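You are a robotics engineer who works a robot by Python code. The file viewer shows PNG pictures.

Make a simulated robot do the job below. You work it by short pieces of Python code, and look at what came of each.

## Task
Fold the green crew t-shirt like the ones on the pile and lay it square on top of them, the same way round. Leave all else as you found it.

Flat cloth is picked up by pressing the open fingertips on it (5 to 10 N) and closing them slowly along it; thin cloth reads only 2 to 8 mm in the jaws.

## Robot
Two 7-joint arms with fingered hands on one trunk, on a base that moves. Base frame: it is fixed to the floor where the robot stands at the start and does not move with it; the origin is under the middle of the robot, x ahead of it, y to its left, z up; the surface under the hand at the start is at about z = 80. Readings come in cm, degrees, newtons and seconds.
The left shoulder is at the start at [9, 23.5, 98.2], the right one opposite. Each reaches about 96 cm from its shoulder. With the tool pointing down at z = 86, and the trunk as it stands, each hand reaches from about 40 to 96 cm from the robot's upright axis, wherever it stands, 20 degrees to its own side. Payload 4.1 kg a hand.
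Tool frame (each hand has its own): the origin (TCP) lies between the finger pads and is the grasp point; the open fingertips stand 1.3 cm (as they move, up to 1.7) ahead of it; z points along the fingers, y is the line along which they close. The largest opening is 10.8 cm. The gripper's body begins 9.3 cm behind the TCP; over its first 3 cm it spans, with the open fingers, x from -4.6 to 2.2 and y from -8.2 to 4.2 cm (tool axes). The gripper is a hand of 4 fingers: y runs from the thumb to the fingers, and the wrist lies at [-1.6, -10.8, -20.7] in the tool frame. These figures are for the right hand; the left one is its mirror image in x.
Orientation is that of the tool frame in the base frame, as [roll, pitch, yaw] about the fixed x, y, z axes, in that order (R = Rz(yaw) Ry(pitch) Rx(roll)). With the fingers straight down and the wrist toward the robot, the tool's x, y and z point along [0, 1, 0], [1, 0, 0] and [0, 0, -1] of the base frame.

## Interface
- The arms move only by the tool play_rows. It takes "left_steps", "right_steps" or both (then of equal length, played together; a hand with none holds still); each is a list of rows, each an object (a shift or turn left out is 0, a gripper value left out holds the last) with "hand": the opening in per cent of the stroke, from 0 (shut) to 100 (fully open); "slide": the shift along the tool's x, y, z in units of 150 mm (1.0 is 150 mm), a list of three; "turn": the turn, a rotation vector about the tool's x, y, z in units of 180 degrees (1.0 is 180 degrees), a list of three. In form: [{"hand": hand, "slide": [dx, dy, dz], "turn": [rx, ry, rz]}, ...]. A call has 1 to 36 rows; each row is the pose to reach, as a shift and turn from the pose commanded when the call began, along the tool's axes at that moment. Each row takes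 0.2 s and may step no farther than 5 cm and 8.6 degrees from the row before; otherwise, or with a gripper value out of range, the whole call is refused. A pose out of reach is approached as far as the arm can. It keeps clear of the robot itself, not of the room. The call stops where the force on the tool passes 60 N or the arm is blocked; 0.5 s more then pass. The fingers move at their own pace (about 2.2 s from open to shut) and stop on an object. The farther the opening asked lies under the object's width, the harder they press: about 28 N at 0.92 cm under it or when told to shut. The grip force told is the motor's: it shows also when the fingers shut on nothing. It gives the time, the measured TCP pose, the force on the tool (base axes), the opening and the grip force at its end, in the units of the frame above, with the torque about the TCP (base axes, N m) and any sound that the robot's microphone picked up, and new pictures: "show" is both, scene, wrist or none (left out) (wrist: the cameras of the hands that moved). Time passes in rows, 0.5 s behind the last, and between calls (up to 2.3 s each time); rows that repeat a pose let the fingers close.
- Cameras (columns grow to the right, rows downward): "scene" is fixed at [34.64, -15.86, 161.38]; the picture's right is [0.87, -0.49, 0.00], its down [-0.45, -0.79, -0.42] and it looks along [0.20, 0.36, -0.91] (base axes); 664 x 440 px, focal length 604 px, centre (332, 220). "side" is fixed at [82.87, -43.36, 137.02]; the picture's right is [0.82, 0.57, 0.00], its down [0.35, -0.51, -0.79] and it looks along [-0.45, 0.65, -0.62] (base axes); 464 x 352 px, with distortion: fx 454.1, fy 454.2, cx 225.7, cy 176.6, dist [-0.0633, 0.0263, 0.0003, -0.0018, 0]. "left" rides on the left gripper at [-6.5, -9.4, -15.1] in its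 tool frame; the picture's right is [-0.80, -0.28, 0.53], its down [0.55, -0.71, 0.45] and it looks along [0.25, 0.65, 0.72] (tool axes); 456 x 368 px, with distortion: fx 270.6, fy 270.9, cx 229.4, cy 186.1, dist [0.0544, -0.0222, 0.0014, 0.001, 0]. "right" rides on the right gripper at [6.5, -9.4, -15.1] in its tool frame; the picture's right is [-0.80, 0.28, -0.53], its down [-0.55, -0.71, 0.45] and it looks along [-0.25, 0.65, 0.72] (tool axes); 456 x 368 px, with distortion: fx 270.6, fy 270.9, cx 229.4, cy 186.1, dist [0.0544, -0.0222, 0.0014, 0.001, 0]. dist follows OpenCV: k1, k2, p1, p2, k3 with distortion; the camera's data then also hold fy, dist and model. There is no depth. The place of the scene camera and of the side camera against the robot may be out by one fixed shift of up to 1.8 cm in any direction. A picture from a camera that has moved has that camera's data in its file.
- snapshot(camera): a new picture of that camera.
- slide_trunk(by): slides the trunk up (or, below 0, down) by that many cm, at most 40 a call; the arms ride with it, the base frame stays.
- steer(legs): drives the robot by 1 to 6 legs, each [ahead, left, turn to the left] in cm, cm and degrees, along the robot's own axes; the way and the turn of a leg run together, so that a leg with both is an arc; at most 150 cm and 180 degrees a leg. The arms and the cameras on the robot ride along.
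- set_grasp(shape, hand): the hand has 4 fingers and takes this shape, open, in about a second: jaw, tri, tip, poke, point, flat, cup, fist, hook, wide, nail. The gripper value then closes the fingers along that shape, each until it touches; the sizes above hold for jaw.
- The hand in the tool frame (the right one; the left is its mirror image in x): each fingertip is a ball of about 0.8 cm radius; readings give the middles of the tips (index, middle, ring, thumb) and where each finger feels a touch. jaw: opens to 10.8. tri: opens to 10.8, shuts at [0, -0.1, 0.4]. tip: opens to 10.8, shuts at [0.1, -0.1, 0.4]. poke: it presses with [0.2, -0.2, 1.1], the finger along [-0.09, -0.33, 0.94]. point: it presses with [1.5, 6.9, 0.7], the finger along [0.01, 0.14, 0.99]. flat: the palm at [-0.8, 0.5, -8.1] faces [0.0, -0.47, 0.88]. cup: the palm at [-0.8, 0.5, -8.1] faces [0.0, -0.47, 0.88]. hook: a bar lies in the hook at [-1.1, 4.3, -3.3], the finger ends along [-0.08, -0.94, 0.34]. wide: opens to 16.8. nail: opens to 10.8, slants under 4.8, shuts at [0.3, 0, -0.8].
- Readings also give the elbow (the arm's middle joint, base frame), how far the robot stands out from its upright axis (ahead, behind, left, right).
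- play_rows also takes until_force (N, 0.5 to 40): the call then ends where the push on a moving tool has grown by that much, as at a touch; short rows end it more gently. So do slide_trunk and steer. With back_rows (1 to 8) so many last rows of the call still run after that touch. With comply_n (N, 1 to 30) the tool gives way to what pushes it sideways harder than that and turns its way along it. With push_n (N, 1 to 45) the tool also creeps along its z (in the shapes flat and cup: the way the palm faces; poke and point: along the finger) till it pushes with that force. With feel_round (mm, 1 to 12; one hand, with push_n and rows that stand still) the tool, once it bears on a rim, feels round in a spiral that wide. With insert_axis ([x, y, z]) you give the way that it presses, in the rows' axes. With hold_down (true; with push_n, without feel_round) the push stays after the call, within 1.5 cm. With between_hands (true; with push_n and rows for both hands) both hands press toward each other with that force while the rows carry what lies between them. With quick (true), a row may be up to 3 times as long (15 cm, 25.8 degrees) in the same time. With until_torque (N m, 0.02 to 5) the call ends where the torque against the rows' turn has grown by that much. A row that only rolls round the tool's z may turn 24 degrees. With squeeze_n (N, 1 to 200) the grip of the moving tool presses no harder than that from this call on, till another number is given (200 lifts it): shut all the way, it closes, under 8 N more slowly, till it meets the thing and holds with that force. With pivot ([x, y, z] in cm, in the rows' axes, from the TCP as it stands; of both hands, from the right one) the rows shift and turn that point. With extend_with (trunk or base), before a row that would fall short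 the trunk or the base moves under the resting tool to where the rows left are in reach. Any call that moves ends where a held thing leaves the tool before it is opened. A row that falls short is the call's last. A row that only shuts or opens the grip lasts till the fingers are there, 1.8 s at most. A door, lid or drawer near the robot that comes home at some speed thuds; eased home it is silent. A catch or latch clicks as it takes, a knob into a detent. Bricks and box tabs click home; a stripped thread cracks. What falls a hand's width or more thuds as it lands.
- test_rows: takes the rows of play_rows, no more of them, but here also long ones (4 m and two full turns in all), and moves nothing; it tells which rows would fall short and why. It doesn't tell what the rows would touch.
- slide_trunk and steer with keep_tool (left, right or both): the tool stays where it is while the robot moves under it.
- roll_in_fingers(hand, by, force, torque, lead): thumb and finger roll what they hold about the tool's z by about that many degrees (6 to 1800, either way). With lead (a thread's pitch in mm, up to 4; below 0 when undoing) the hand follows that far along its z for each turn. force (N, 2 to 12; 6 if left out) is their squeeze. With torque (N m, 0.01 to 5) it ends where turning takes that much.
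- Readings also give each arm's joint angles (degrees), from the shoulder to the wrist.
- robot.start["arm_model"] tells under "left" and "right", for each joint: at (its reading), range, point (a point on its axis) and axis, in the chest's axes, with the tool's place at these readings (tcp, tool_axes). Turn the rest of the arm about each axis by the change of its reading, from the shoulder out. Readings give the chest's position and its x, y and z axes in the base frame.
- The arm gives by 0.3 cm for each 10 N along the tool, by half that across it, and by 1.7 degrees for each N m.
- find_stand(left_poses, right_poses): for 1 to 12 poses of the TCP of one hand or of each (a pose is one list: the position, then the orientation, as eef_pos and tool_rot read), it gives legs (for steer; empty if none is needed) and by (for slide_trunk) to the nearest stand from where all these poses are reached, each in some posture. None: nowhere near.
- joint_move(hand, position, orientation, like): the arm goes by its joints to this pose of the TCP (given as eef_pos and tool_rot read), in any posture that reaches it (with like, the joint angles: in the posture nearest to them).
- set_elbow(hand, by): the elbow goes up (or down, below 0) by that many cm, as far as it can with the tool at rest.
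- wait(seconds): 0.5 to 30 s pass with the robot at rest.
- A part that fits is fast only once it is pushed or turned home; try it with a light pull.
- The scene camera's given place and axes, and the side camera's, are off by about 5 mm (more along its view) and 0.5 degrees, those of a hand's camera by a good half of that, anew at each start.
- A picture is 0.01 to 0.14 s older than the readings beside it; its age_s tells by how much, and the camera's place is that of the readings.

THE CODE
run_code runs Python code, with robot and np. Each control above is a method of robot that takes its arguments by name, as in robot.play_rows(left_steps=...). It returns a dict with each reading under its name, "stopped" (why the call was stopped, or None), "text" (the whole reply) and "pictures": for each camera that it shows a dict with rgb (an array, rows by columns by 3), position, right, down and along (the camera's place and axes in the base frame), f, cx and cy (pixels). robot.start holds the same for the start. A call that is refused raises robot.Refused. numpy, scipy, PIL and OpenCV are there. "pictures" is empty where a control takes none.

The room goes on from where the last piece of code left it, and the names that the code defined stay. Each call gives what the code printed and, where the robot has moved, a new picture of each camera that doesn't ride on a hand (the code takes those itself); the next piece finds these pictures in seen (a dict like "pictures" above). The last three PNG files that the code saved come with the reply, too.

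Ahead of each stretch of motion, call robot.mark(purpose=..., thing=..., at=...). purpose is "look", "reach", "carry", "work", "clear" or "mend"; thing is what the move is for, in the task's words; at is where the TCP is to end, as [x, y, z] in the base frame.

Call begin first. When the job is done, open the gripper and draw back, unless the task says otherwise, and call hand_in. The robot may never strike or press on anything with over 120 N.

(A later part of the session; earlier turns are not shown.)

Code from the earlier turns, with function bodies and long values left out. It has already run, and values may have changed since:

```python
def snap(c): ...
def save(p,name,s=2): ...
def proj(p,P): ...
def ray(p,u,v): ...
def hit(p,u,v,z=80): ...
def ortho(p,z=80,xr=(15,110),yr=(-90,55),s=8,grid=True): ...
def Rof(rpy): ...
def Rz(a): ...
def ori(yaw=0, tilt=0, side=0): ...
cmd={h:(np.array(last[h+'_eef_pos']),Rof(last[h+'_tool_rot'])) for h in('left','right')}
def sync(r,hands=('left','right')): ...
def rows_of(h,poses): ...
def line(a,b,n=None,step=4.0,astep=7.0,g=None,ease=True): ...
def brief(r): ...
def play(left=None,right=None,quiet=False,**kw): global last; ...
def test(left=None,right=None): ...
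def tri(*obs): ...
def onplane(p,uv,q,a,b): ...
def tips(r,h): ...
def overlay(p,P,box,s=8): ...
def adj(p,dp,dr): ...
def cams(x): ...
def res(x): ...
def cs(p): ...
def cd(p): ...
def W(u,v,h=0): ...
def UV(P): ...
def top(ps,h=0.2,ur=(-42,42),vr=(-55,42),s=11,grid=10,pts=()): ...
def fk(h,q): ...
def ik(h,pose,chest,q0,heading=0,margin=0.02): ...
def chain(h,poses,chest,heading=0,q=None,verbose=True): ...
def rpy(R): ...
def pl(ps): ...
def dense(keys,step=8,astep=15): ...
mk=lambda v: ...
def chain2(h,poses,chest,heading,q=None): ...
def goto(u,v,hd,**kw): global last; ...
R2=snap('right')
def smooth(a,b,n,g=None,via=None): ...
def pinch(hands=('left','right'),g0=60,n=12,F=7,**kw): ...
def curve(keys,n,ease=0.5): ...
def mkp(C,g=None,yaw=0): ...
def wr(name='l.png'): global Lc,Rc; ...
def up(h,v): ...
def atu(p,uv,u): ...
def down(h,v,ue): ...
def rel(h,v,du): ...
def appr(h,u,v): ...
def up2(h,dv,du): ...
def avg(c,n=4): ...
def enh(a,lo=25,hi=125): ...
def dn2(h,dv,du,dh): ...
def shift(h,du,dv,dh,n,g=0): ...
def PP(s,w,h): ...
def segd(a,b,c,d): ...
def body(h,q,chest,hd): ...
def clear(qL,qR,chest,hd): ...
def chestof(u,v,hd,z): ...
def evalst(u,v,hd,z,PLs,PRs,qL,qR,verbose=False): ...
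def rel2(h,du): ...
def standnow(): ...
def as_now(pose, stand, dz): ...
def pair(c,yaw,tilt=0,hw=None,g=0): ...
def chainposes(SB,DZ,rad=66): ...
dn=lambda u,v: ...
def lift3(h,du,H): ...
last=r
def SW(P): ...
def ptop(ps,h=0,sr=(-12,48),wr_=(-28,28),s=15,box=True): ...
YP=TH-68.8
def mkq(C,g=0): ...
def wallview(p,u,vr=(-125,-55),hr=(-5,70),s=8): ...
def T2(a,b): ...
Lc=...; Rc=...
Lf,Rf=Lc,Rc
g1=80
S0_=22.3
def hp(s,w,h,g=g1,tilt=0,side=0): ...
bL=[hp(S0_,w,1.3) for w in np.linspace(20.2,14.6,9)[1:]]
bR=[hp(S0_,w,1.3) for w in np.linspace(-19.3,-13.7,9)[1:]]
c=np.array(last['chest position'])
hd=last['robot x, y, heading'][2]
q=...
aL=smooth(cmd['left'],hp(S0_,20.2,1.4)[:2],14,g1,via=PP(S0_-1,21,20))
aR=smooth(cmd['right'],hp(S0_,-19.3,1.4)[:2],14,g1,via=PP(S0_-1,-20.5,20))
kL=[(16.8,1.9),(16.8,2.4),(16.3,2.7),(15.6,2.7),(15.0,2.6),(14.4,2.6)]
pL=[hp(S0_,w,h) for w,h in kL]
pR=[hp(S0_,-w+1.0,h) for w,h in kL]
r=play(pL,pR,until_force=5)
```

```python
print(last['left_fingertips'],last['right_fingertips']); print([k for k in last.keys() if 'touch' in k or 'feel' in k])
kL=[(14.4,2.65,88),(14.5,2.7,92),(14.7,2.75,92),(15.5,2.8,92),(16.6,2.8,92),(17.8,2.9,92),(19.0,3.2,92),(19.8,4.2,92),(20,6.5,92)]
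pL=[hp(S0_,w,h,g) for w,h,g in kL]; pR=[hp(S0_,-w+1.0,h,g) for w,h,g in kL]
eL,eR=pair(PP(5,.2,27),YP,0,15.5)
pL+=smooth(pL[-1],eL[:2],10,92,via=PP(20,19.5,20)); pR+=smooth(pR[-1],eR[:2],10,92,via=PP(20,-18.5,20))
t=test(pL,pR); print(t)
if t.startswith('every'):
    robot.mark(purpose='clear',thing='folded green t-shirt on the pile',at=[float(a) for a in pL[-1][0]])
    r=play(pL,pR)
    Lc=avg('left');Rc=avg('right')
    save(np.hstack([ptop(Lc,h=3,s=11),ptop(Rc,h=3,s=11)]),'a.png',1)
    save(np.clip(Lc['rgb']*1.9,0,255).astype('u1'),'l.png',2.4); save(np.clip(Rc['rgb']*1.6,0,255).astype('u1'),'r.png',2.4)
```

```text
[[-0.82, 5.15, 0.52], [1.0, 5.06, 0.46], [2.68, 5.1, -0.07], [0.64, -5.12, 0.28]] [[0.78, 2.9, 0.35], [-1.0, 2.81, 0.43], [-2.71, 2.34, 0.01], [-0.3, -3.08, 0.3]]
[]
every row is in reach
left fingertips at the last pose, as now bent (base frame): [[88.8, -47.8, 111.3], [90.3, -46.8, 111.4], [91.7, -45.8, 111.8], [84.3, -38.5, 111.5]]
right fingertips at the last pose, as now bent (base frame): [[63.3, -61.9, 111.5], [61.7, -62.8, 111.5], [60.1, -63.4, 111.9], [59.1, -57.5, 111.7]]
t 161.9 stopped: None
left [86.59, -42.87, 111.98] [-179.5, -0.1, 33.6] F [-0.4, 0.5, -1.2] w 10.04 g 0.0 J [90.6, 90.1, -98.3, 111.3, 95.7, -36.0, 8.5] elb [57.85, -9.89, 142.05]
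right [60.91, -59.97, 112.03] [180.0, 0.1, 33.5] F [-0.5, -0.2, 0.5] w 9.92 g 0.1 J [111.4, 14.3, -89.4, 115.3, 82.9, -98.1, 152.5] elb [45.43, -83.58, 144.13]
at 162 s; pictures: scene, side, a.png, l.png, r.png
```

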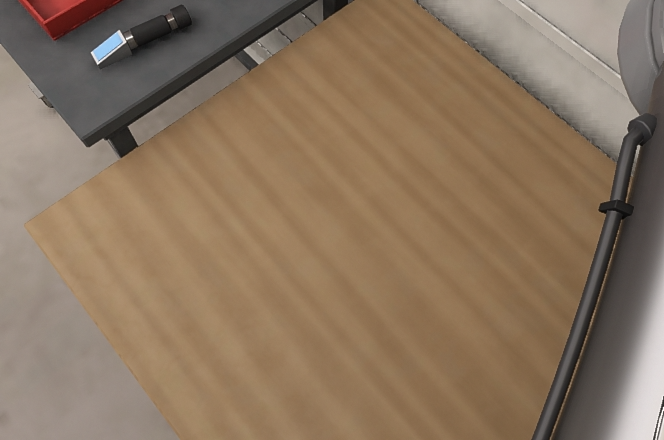

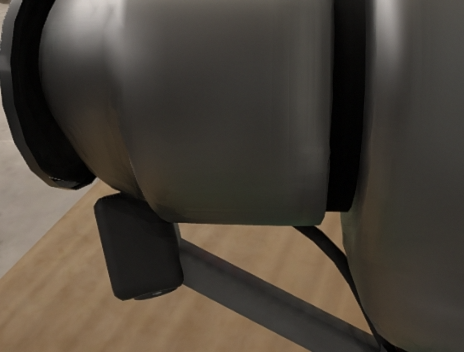

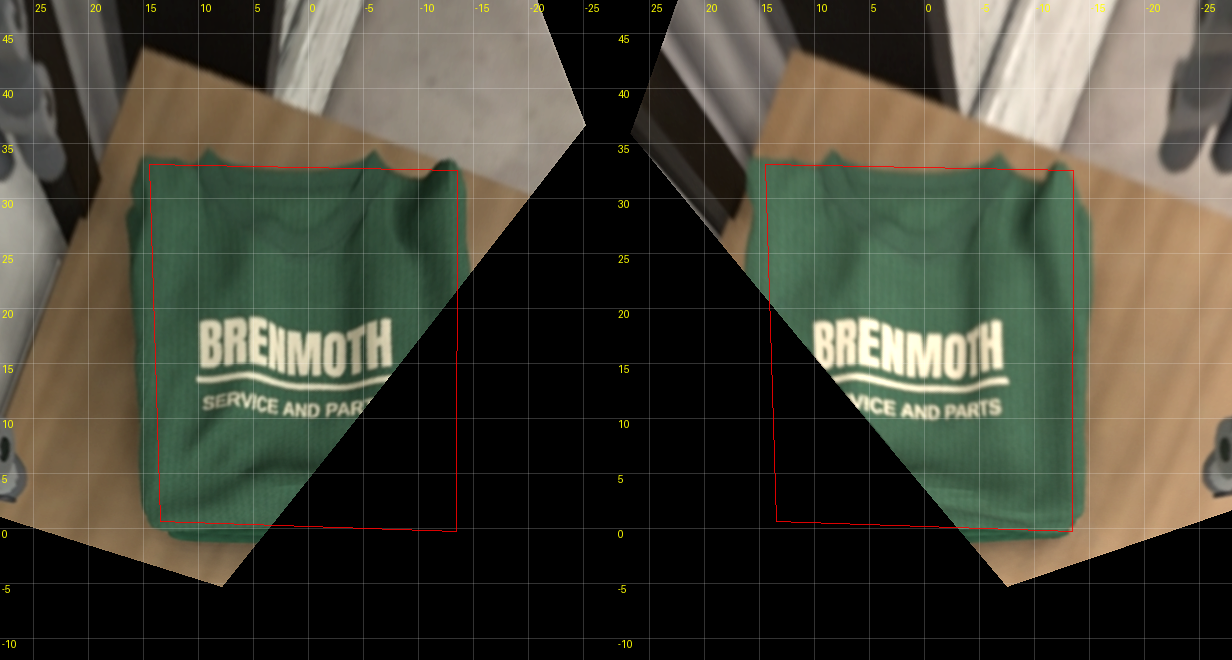

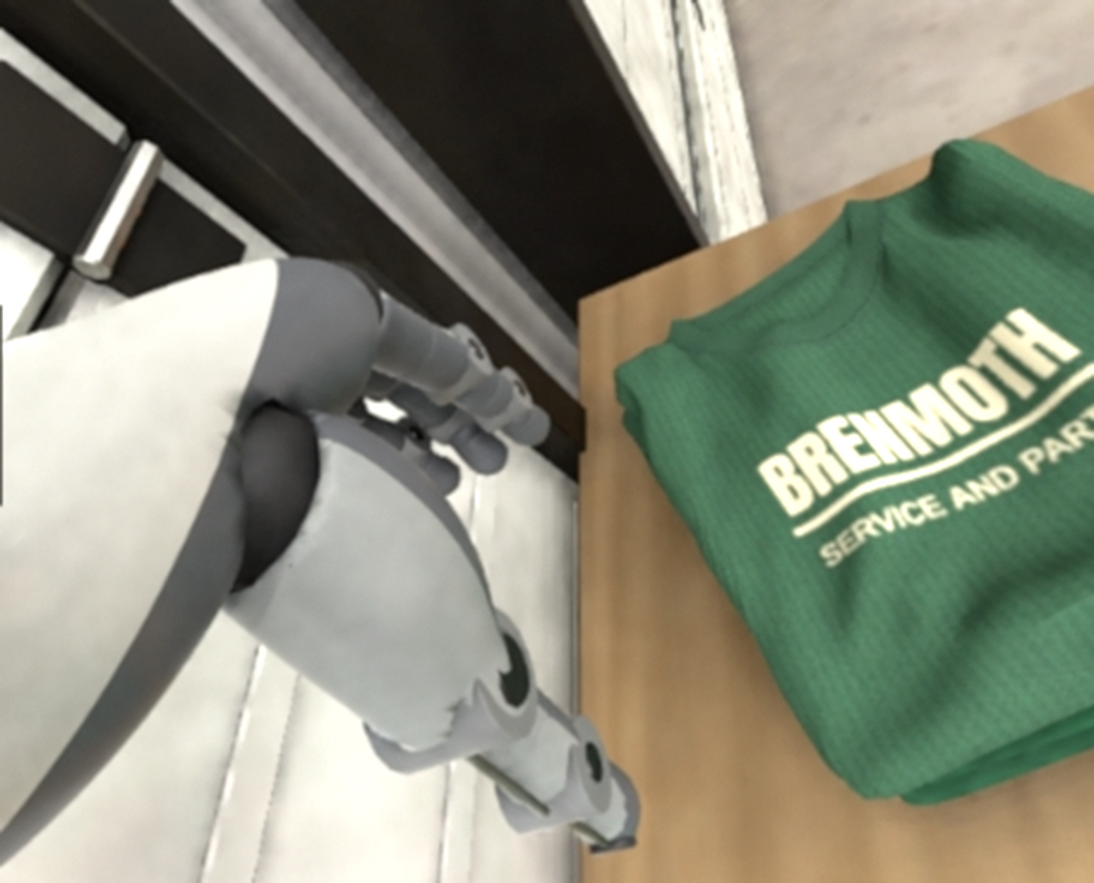

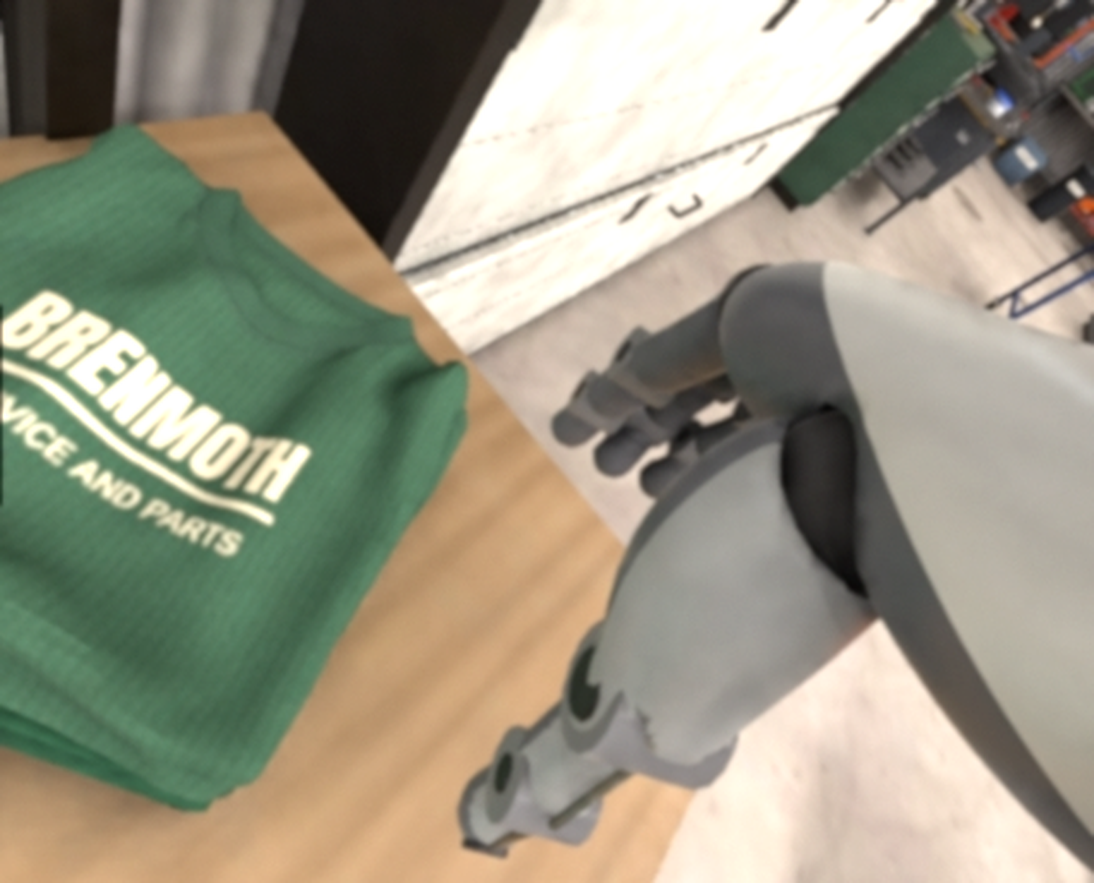

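```python
def T3(a,b,L=None,R=None):
    L=L or Lc; R=R or Rc
    return SW(tri((L,a[0]/2.4-.3,a[1]/2.4-.3),(R,b[0]/2.4-.3,b[1]/2.4-.3)))
print('collar tips',T3((673,321),(236,191)),T3((847,202),(411,317)))
print('shoulder corners',T3((622,370),(125,126)),T3((955,141),(458,364)))
print('H top',T3((1024,309),(311,446)),'B top',T3((759,465),(44,292)))
print('before: collar',T3((668,310),(258,179),Lf,Rf),T3((837,196),(422,304),Lf,Rf),'H',T3((1016,292),(336,436),Lf,Rf),'B',T3((748,452),(67,275),Lf,Rf))
# sweep planes to see where the two views agree
ims=[]
for h in(3,5,7):
    a=ptop(Lc,h=h,sr=(15,40),wr_=(-22,22),s=14,box=False).astype(float); b=ptop(Rc,h=h,sr=(15,40),wr_=(-22,22),s=14,box=False).astype(float)
    ma=(a[...,1]>a[...,0]*1.15)*1.; mb=(b[...,1]>b[...,0]*1.12)*1.
    ims.append((np.stack([ma,mb,mb],-1)*110+np.stack([a[...,1],b[...,1],b[...,1]],-1)*.55).clip(0,255).astype('u1'))
save(np.vstack(ims),'a.png',1)
save(np.hstack([ptop(Lf,h=-1,sr=(-8,10),s=11),ptop(Lc,h=-1,sr=(-8,10),s=11)]),'b.png',1)
```

```text
collar tips [35.99  9.11  1.3 ] [36.51 -6.79  0.65]
shoulder corners [30.55 14.23  5.67] [ 30.72 -11.84   5.42]
H top [18.03 -6.87  4.64] B top [18.23  9.66  3.83]
before: collar [36.23  8.98  1.51] [36.15 -6.68  1.07] H [17.89 -7.58  4.3 ] B [17.93  9.84  3.93]
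at 162 s; pictures: a.png, b.png
```

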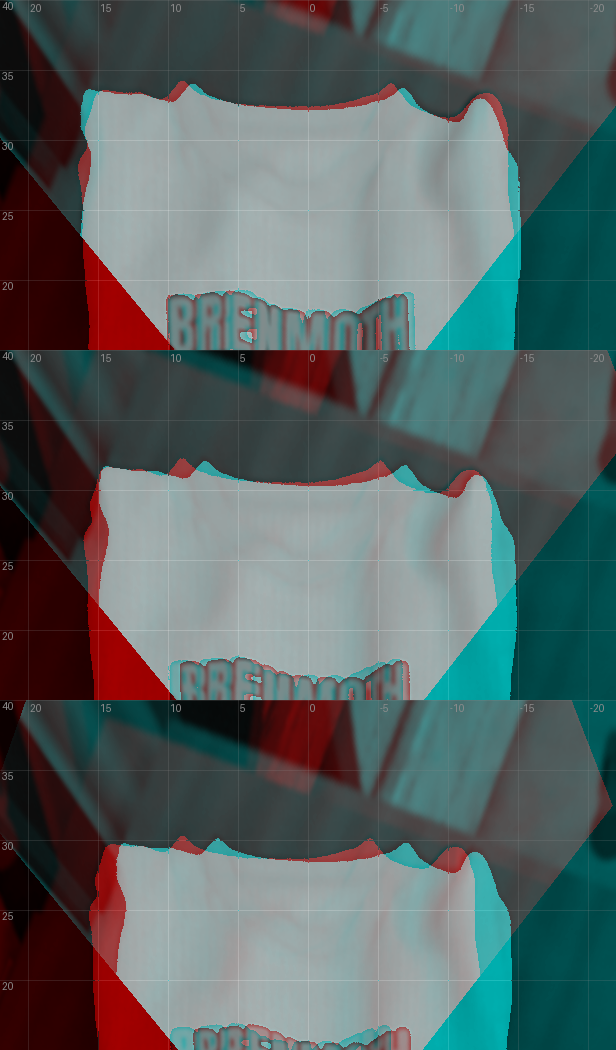

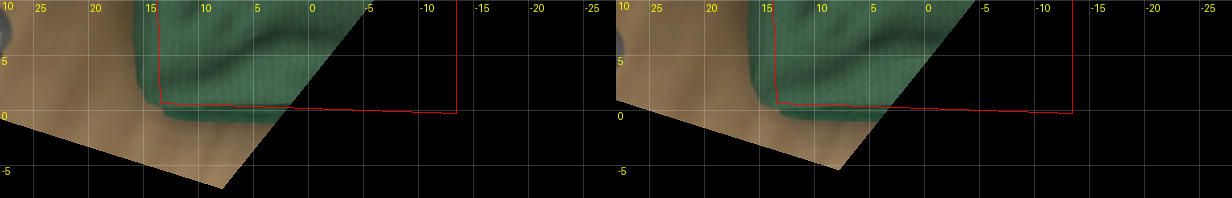

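Request:
hand_in()

```text
Handed in.
```

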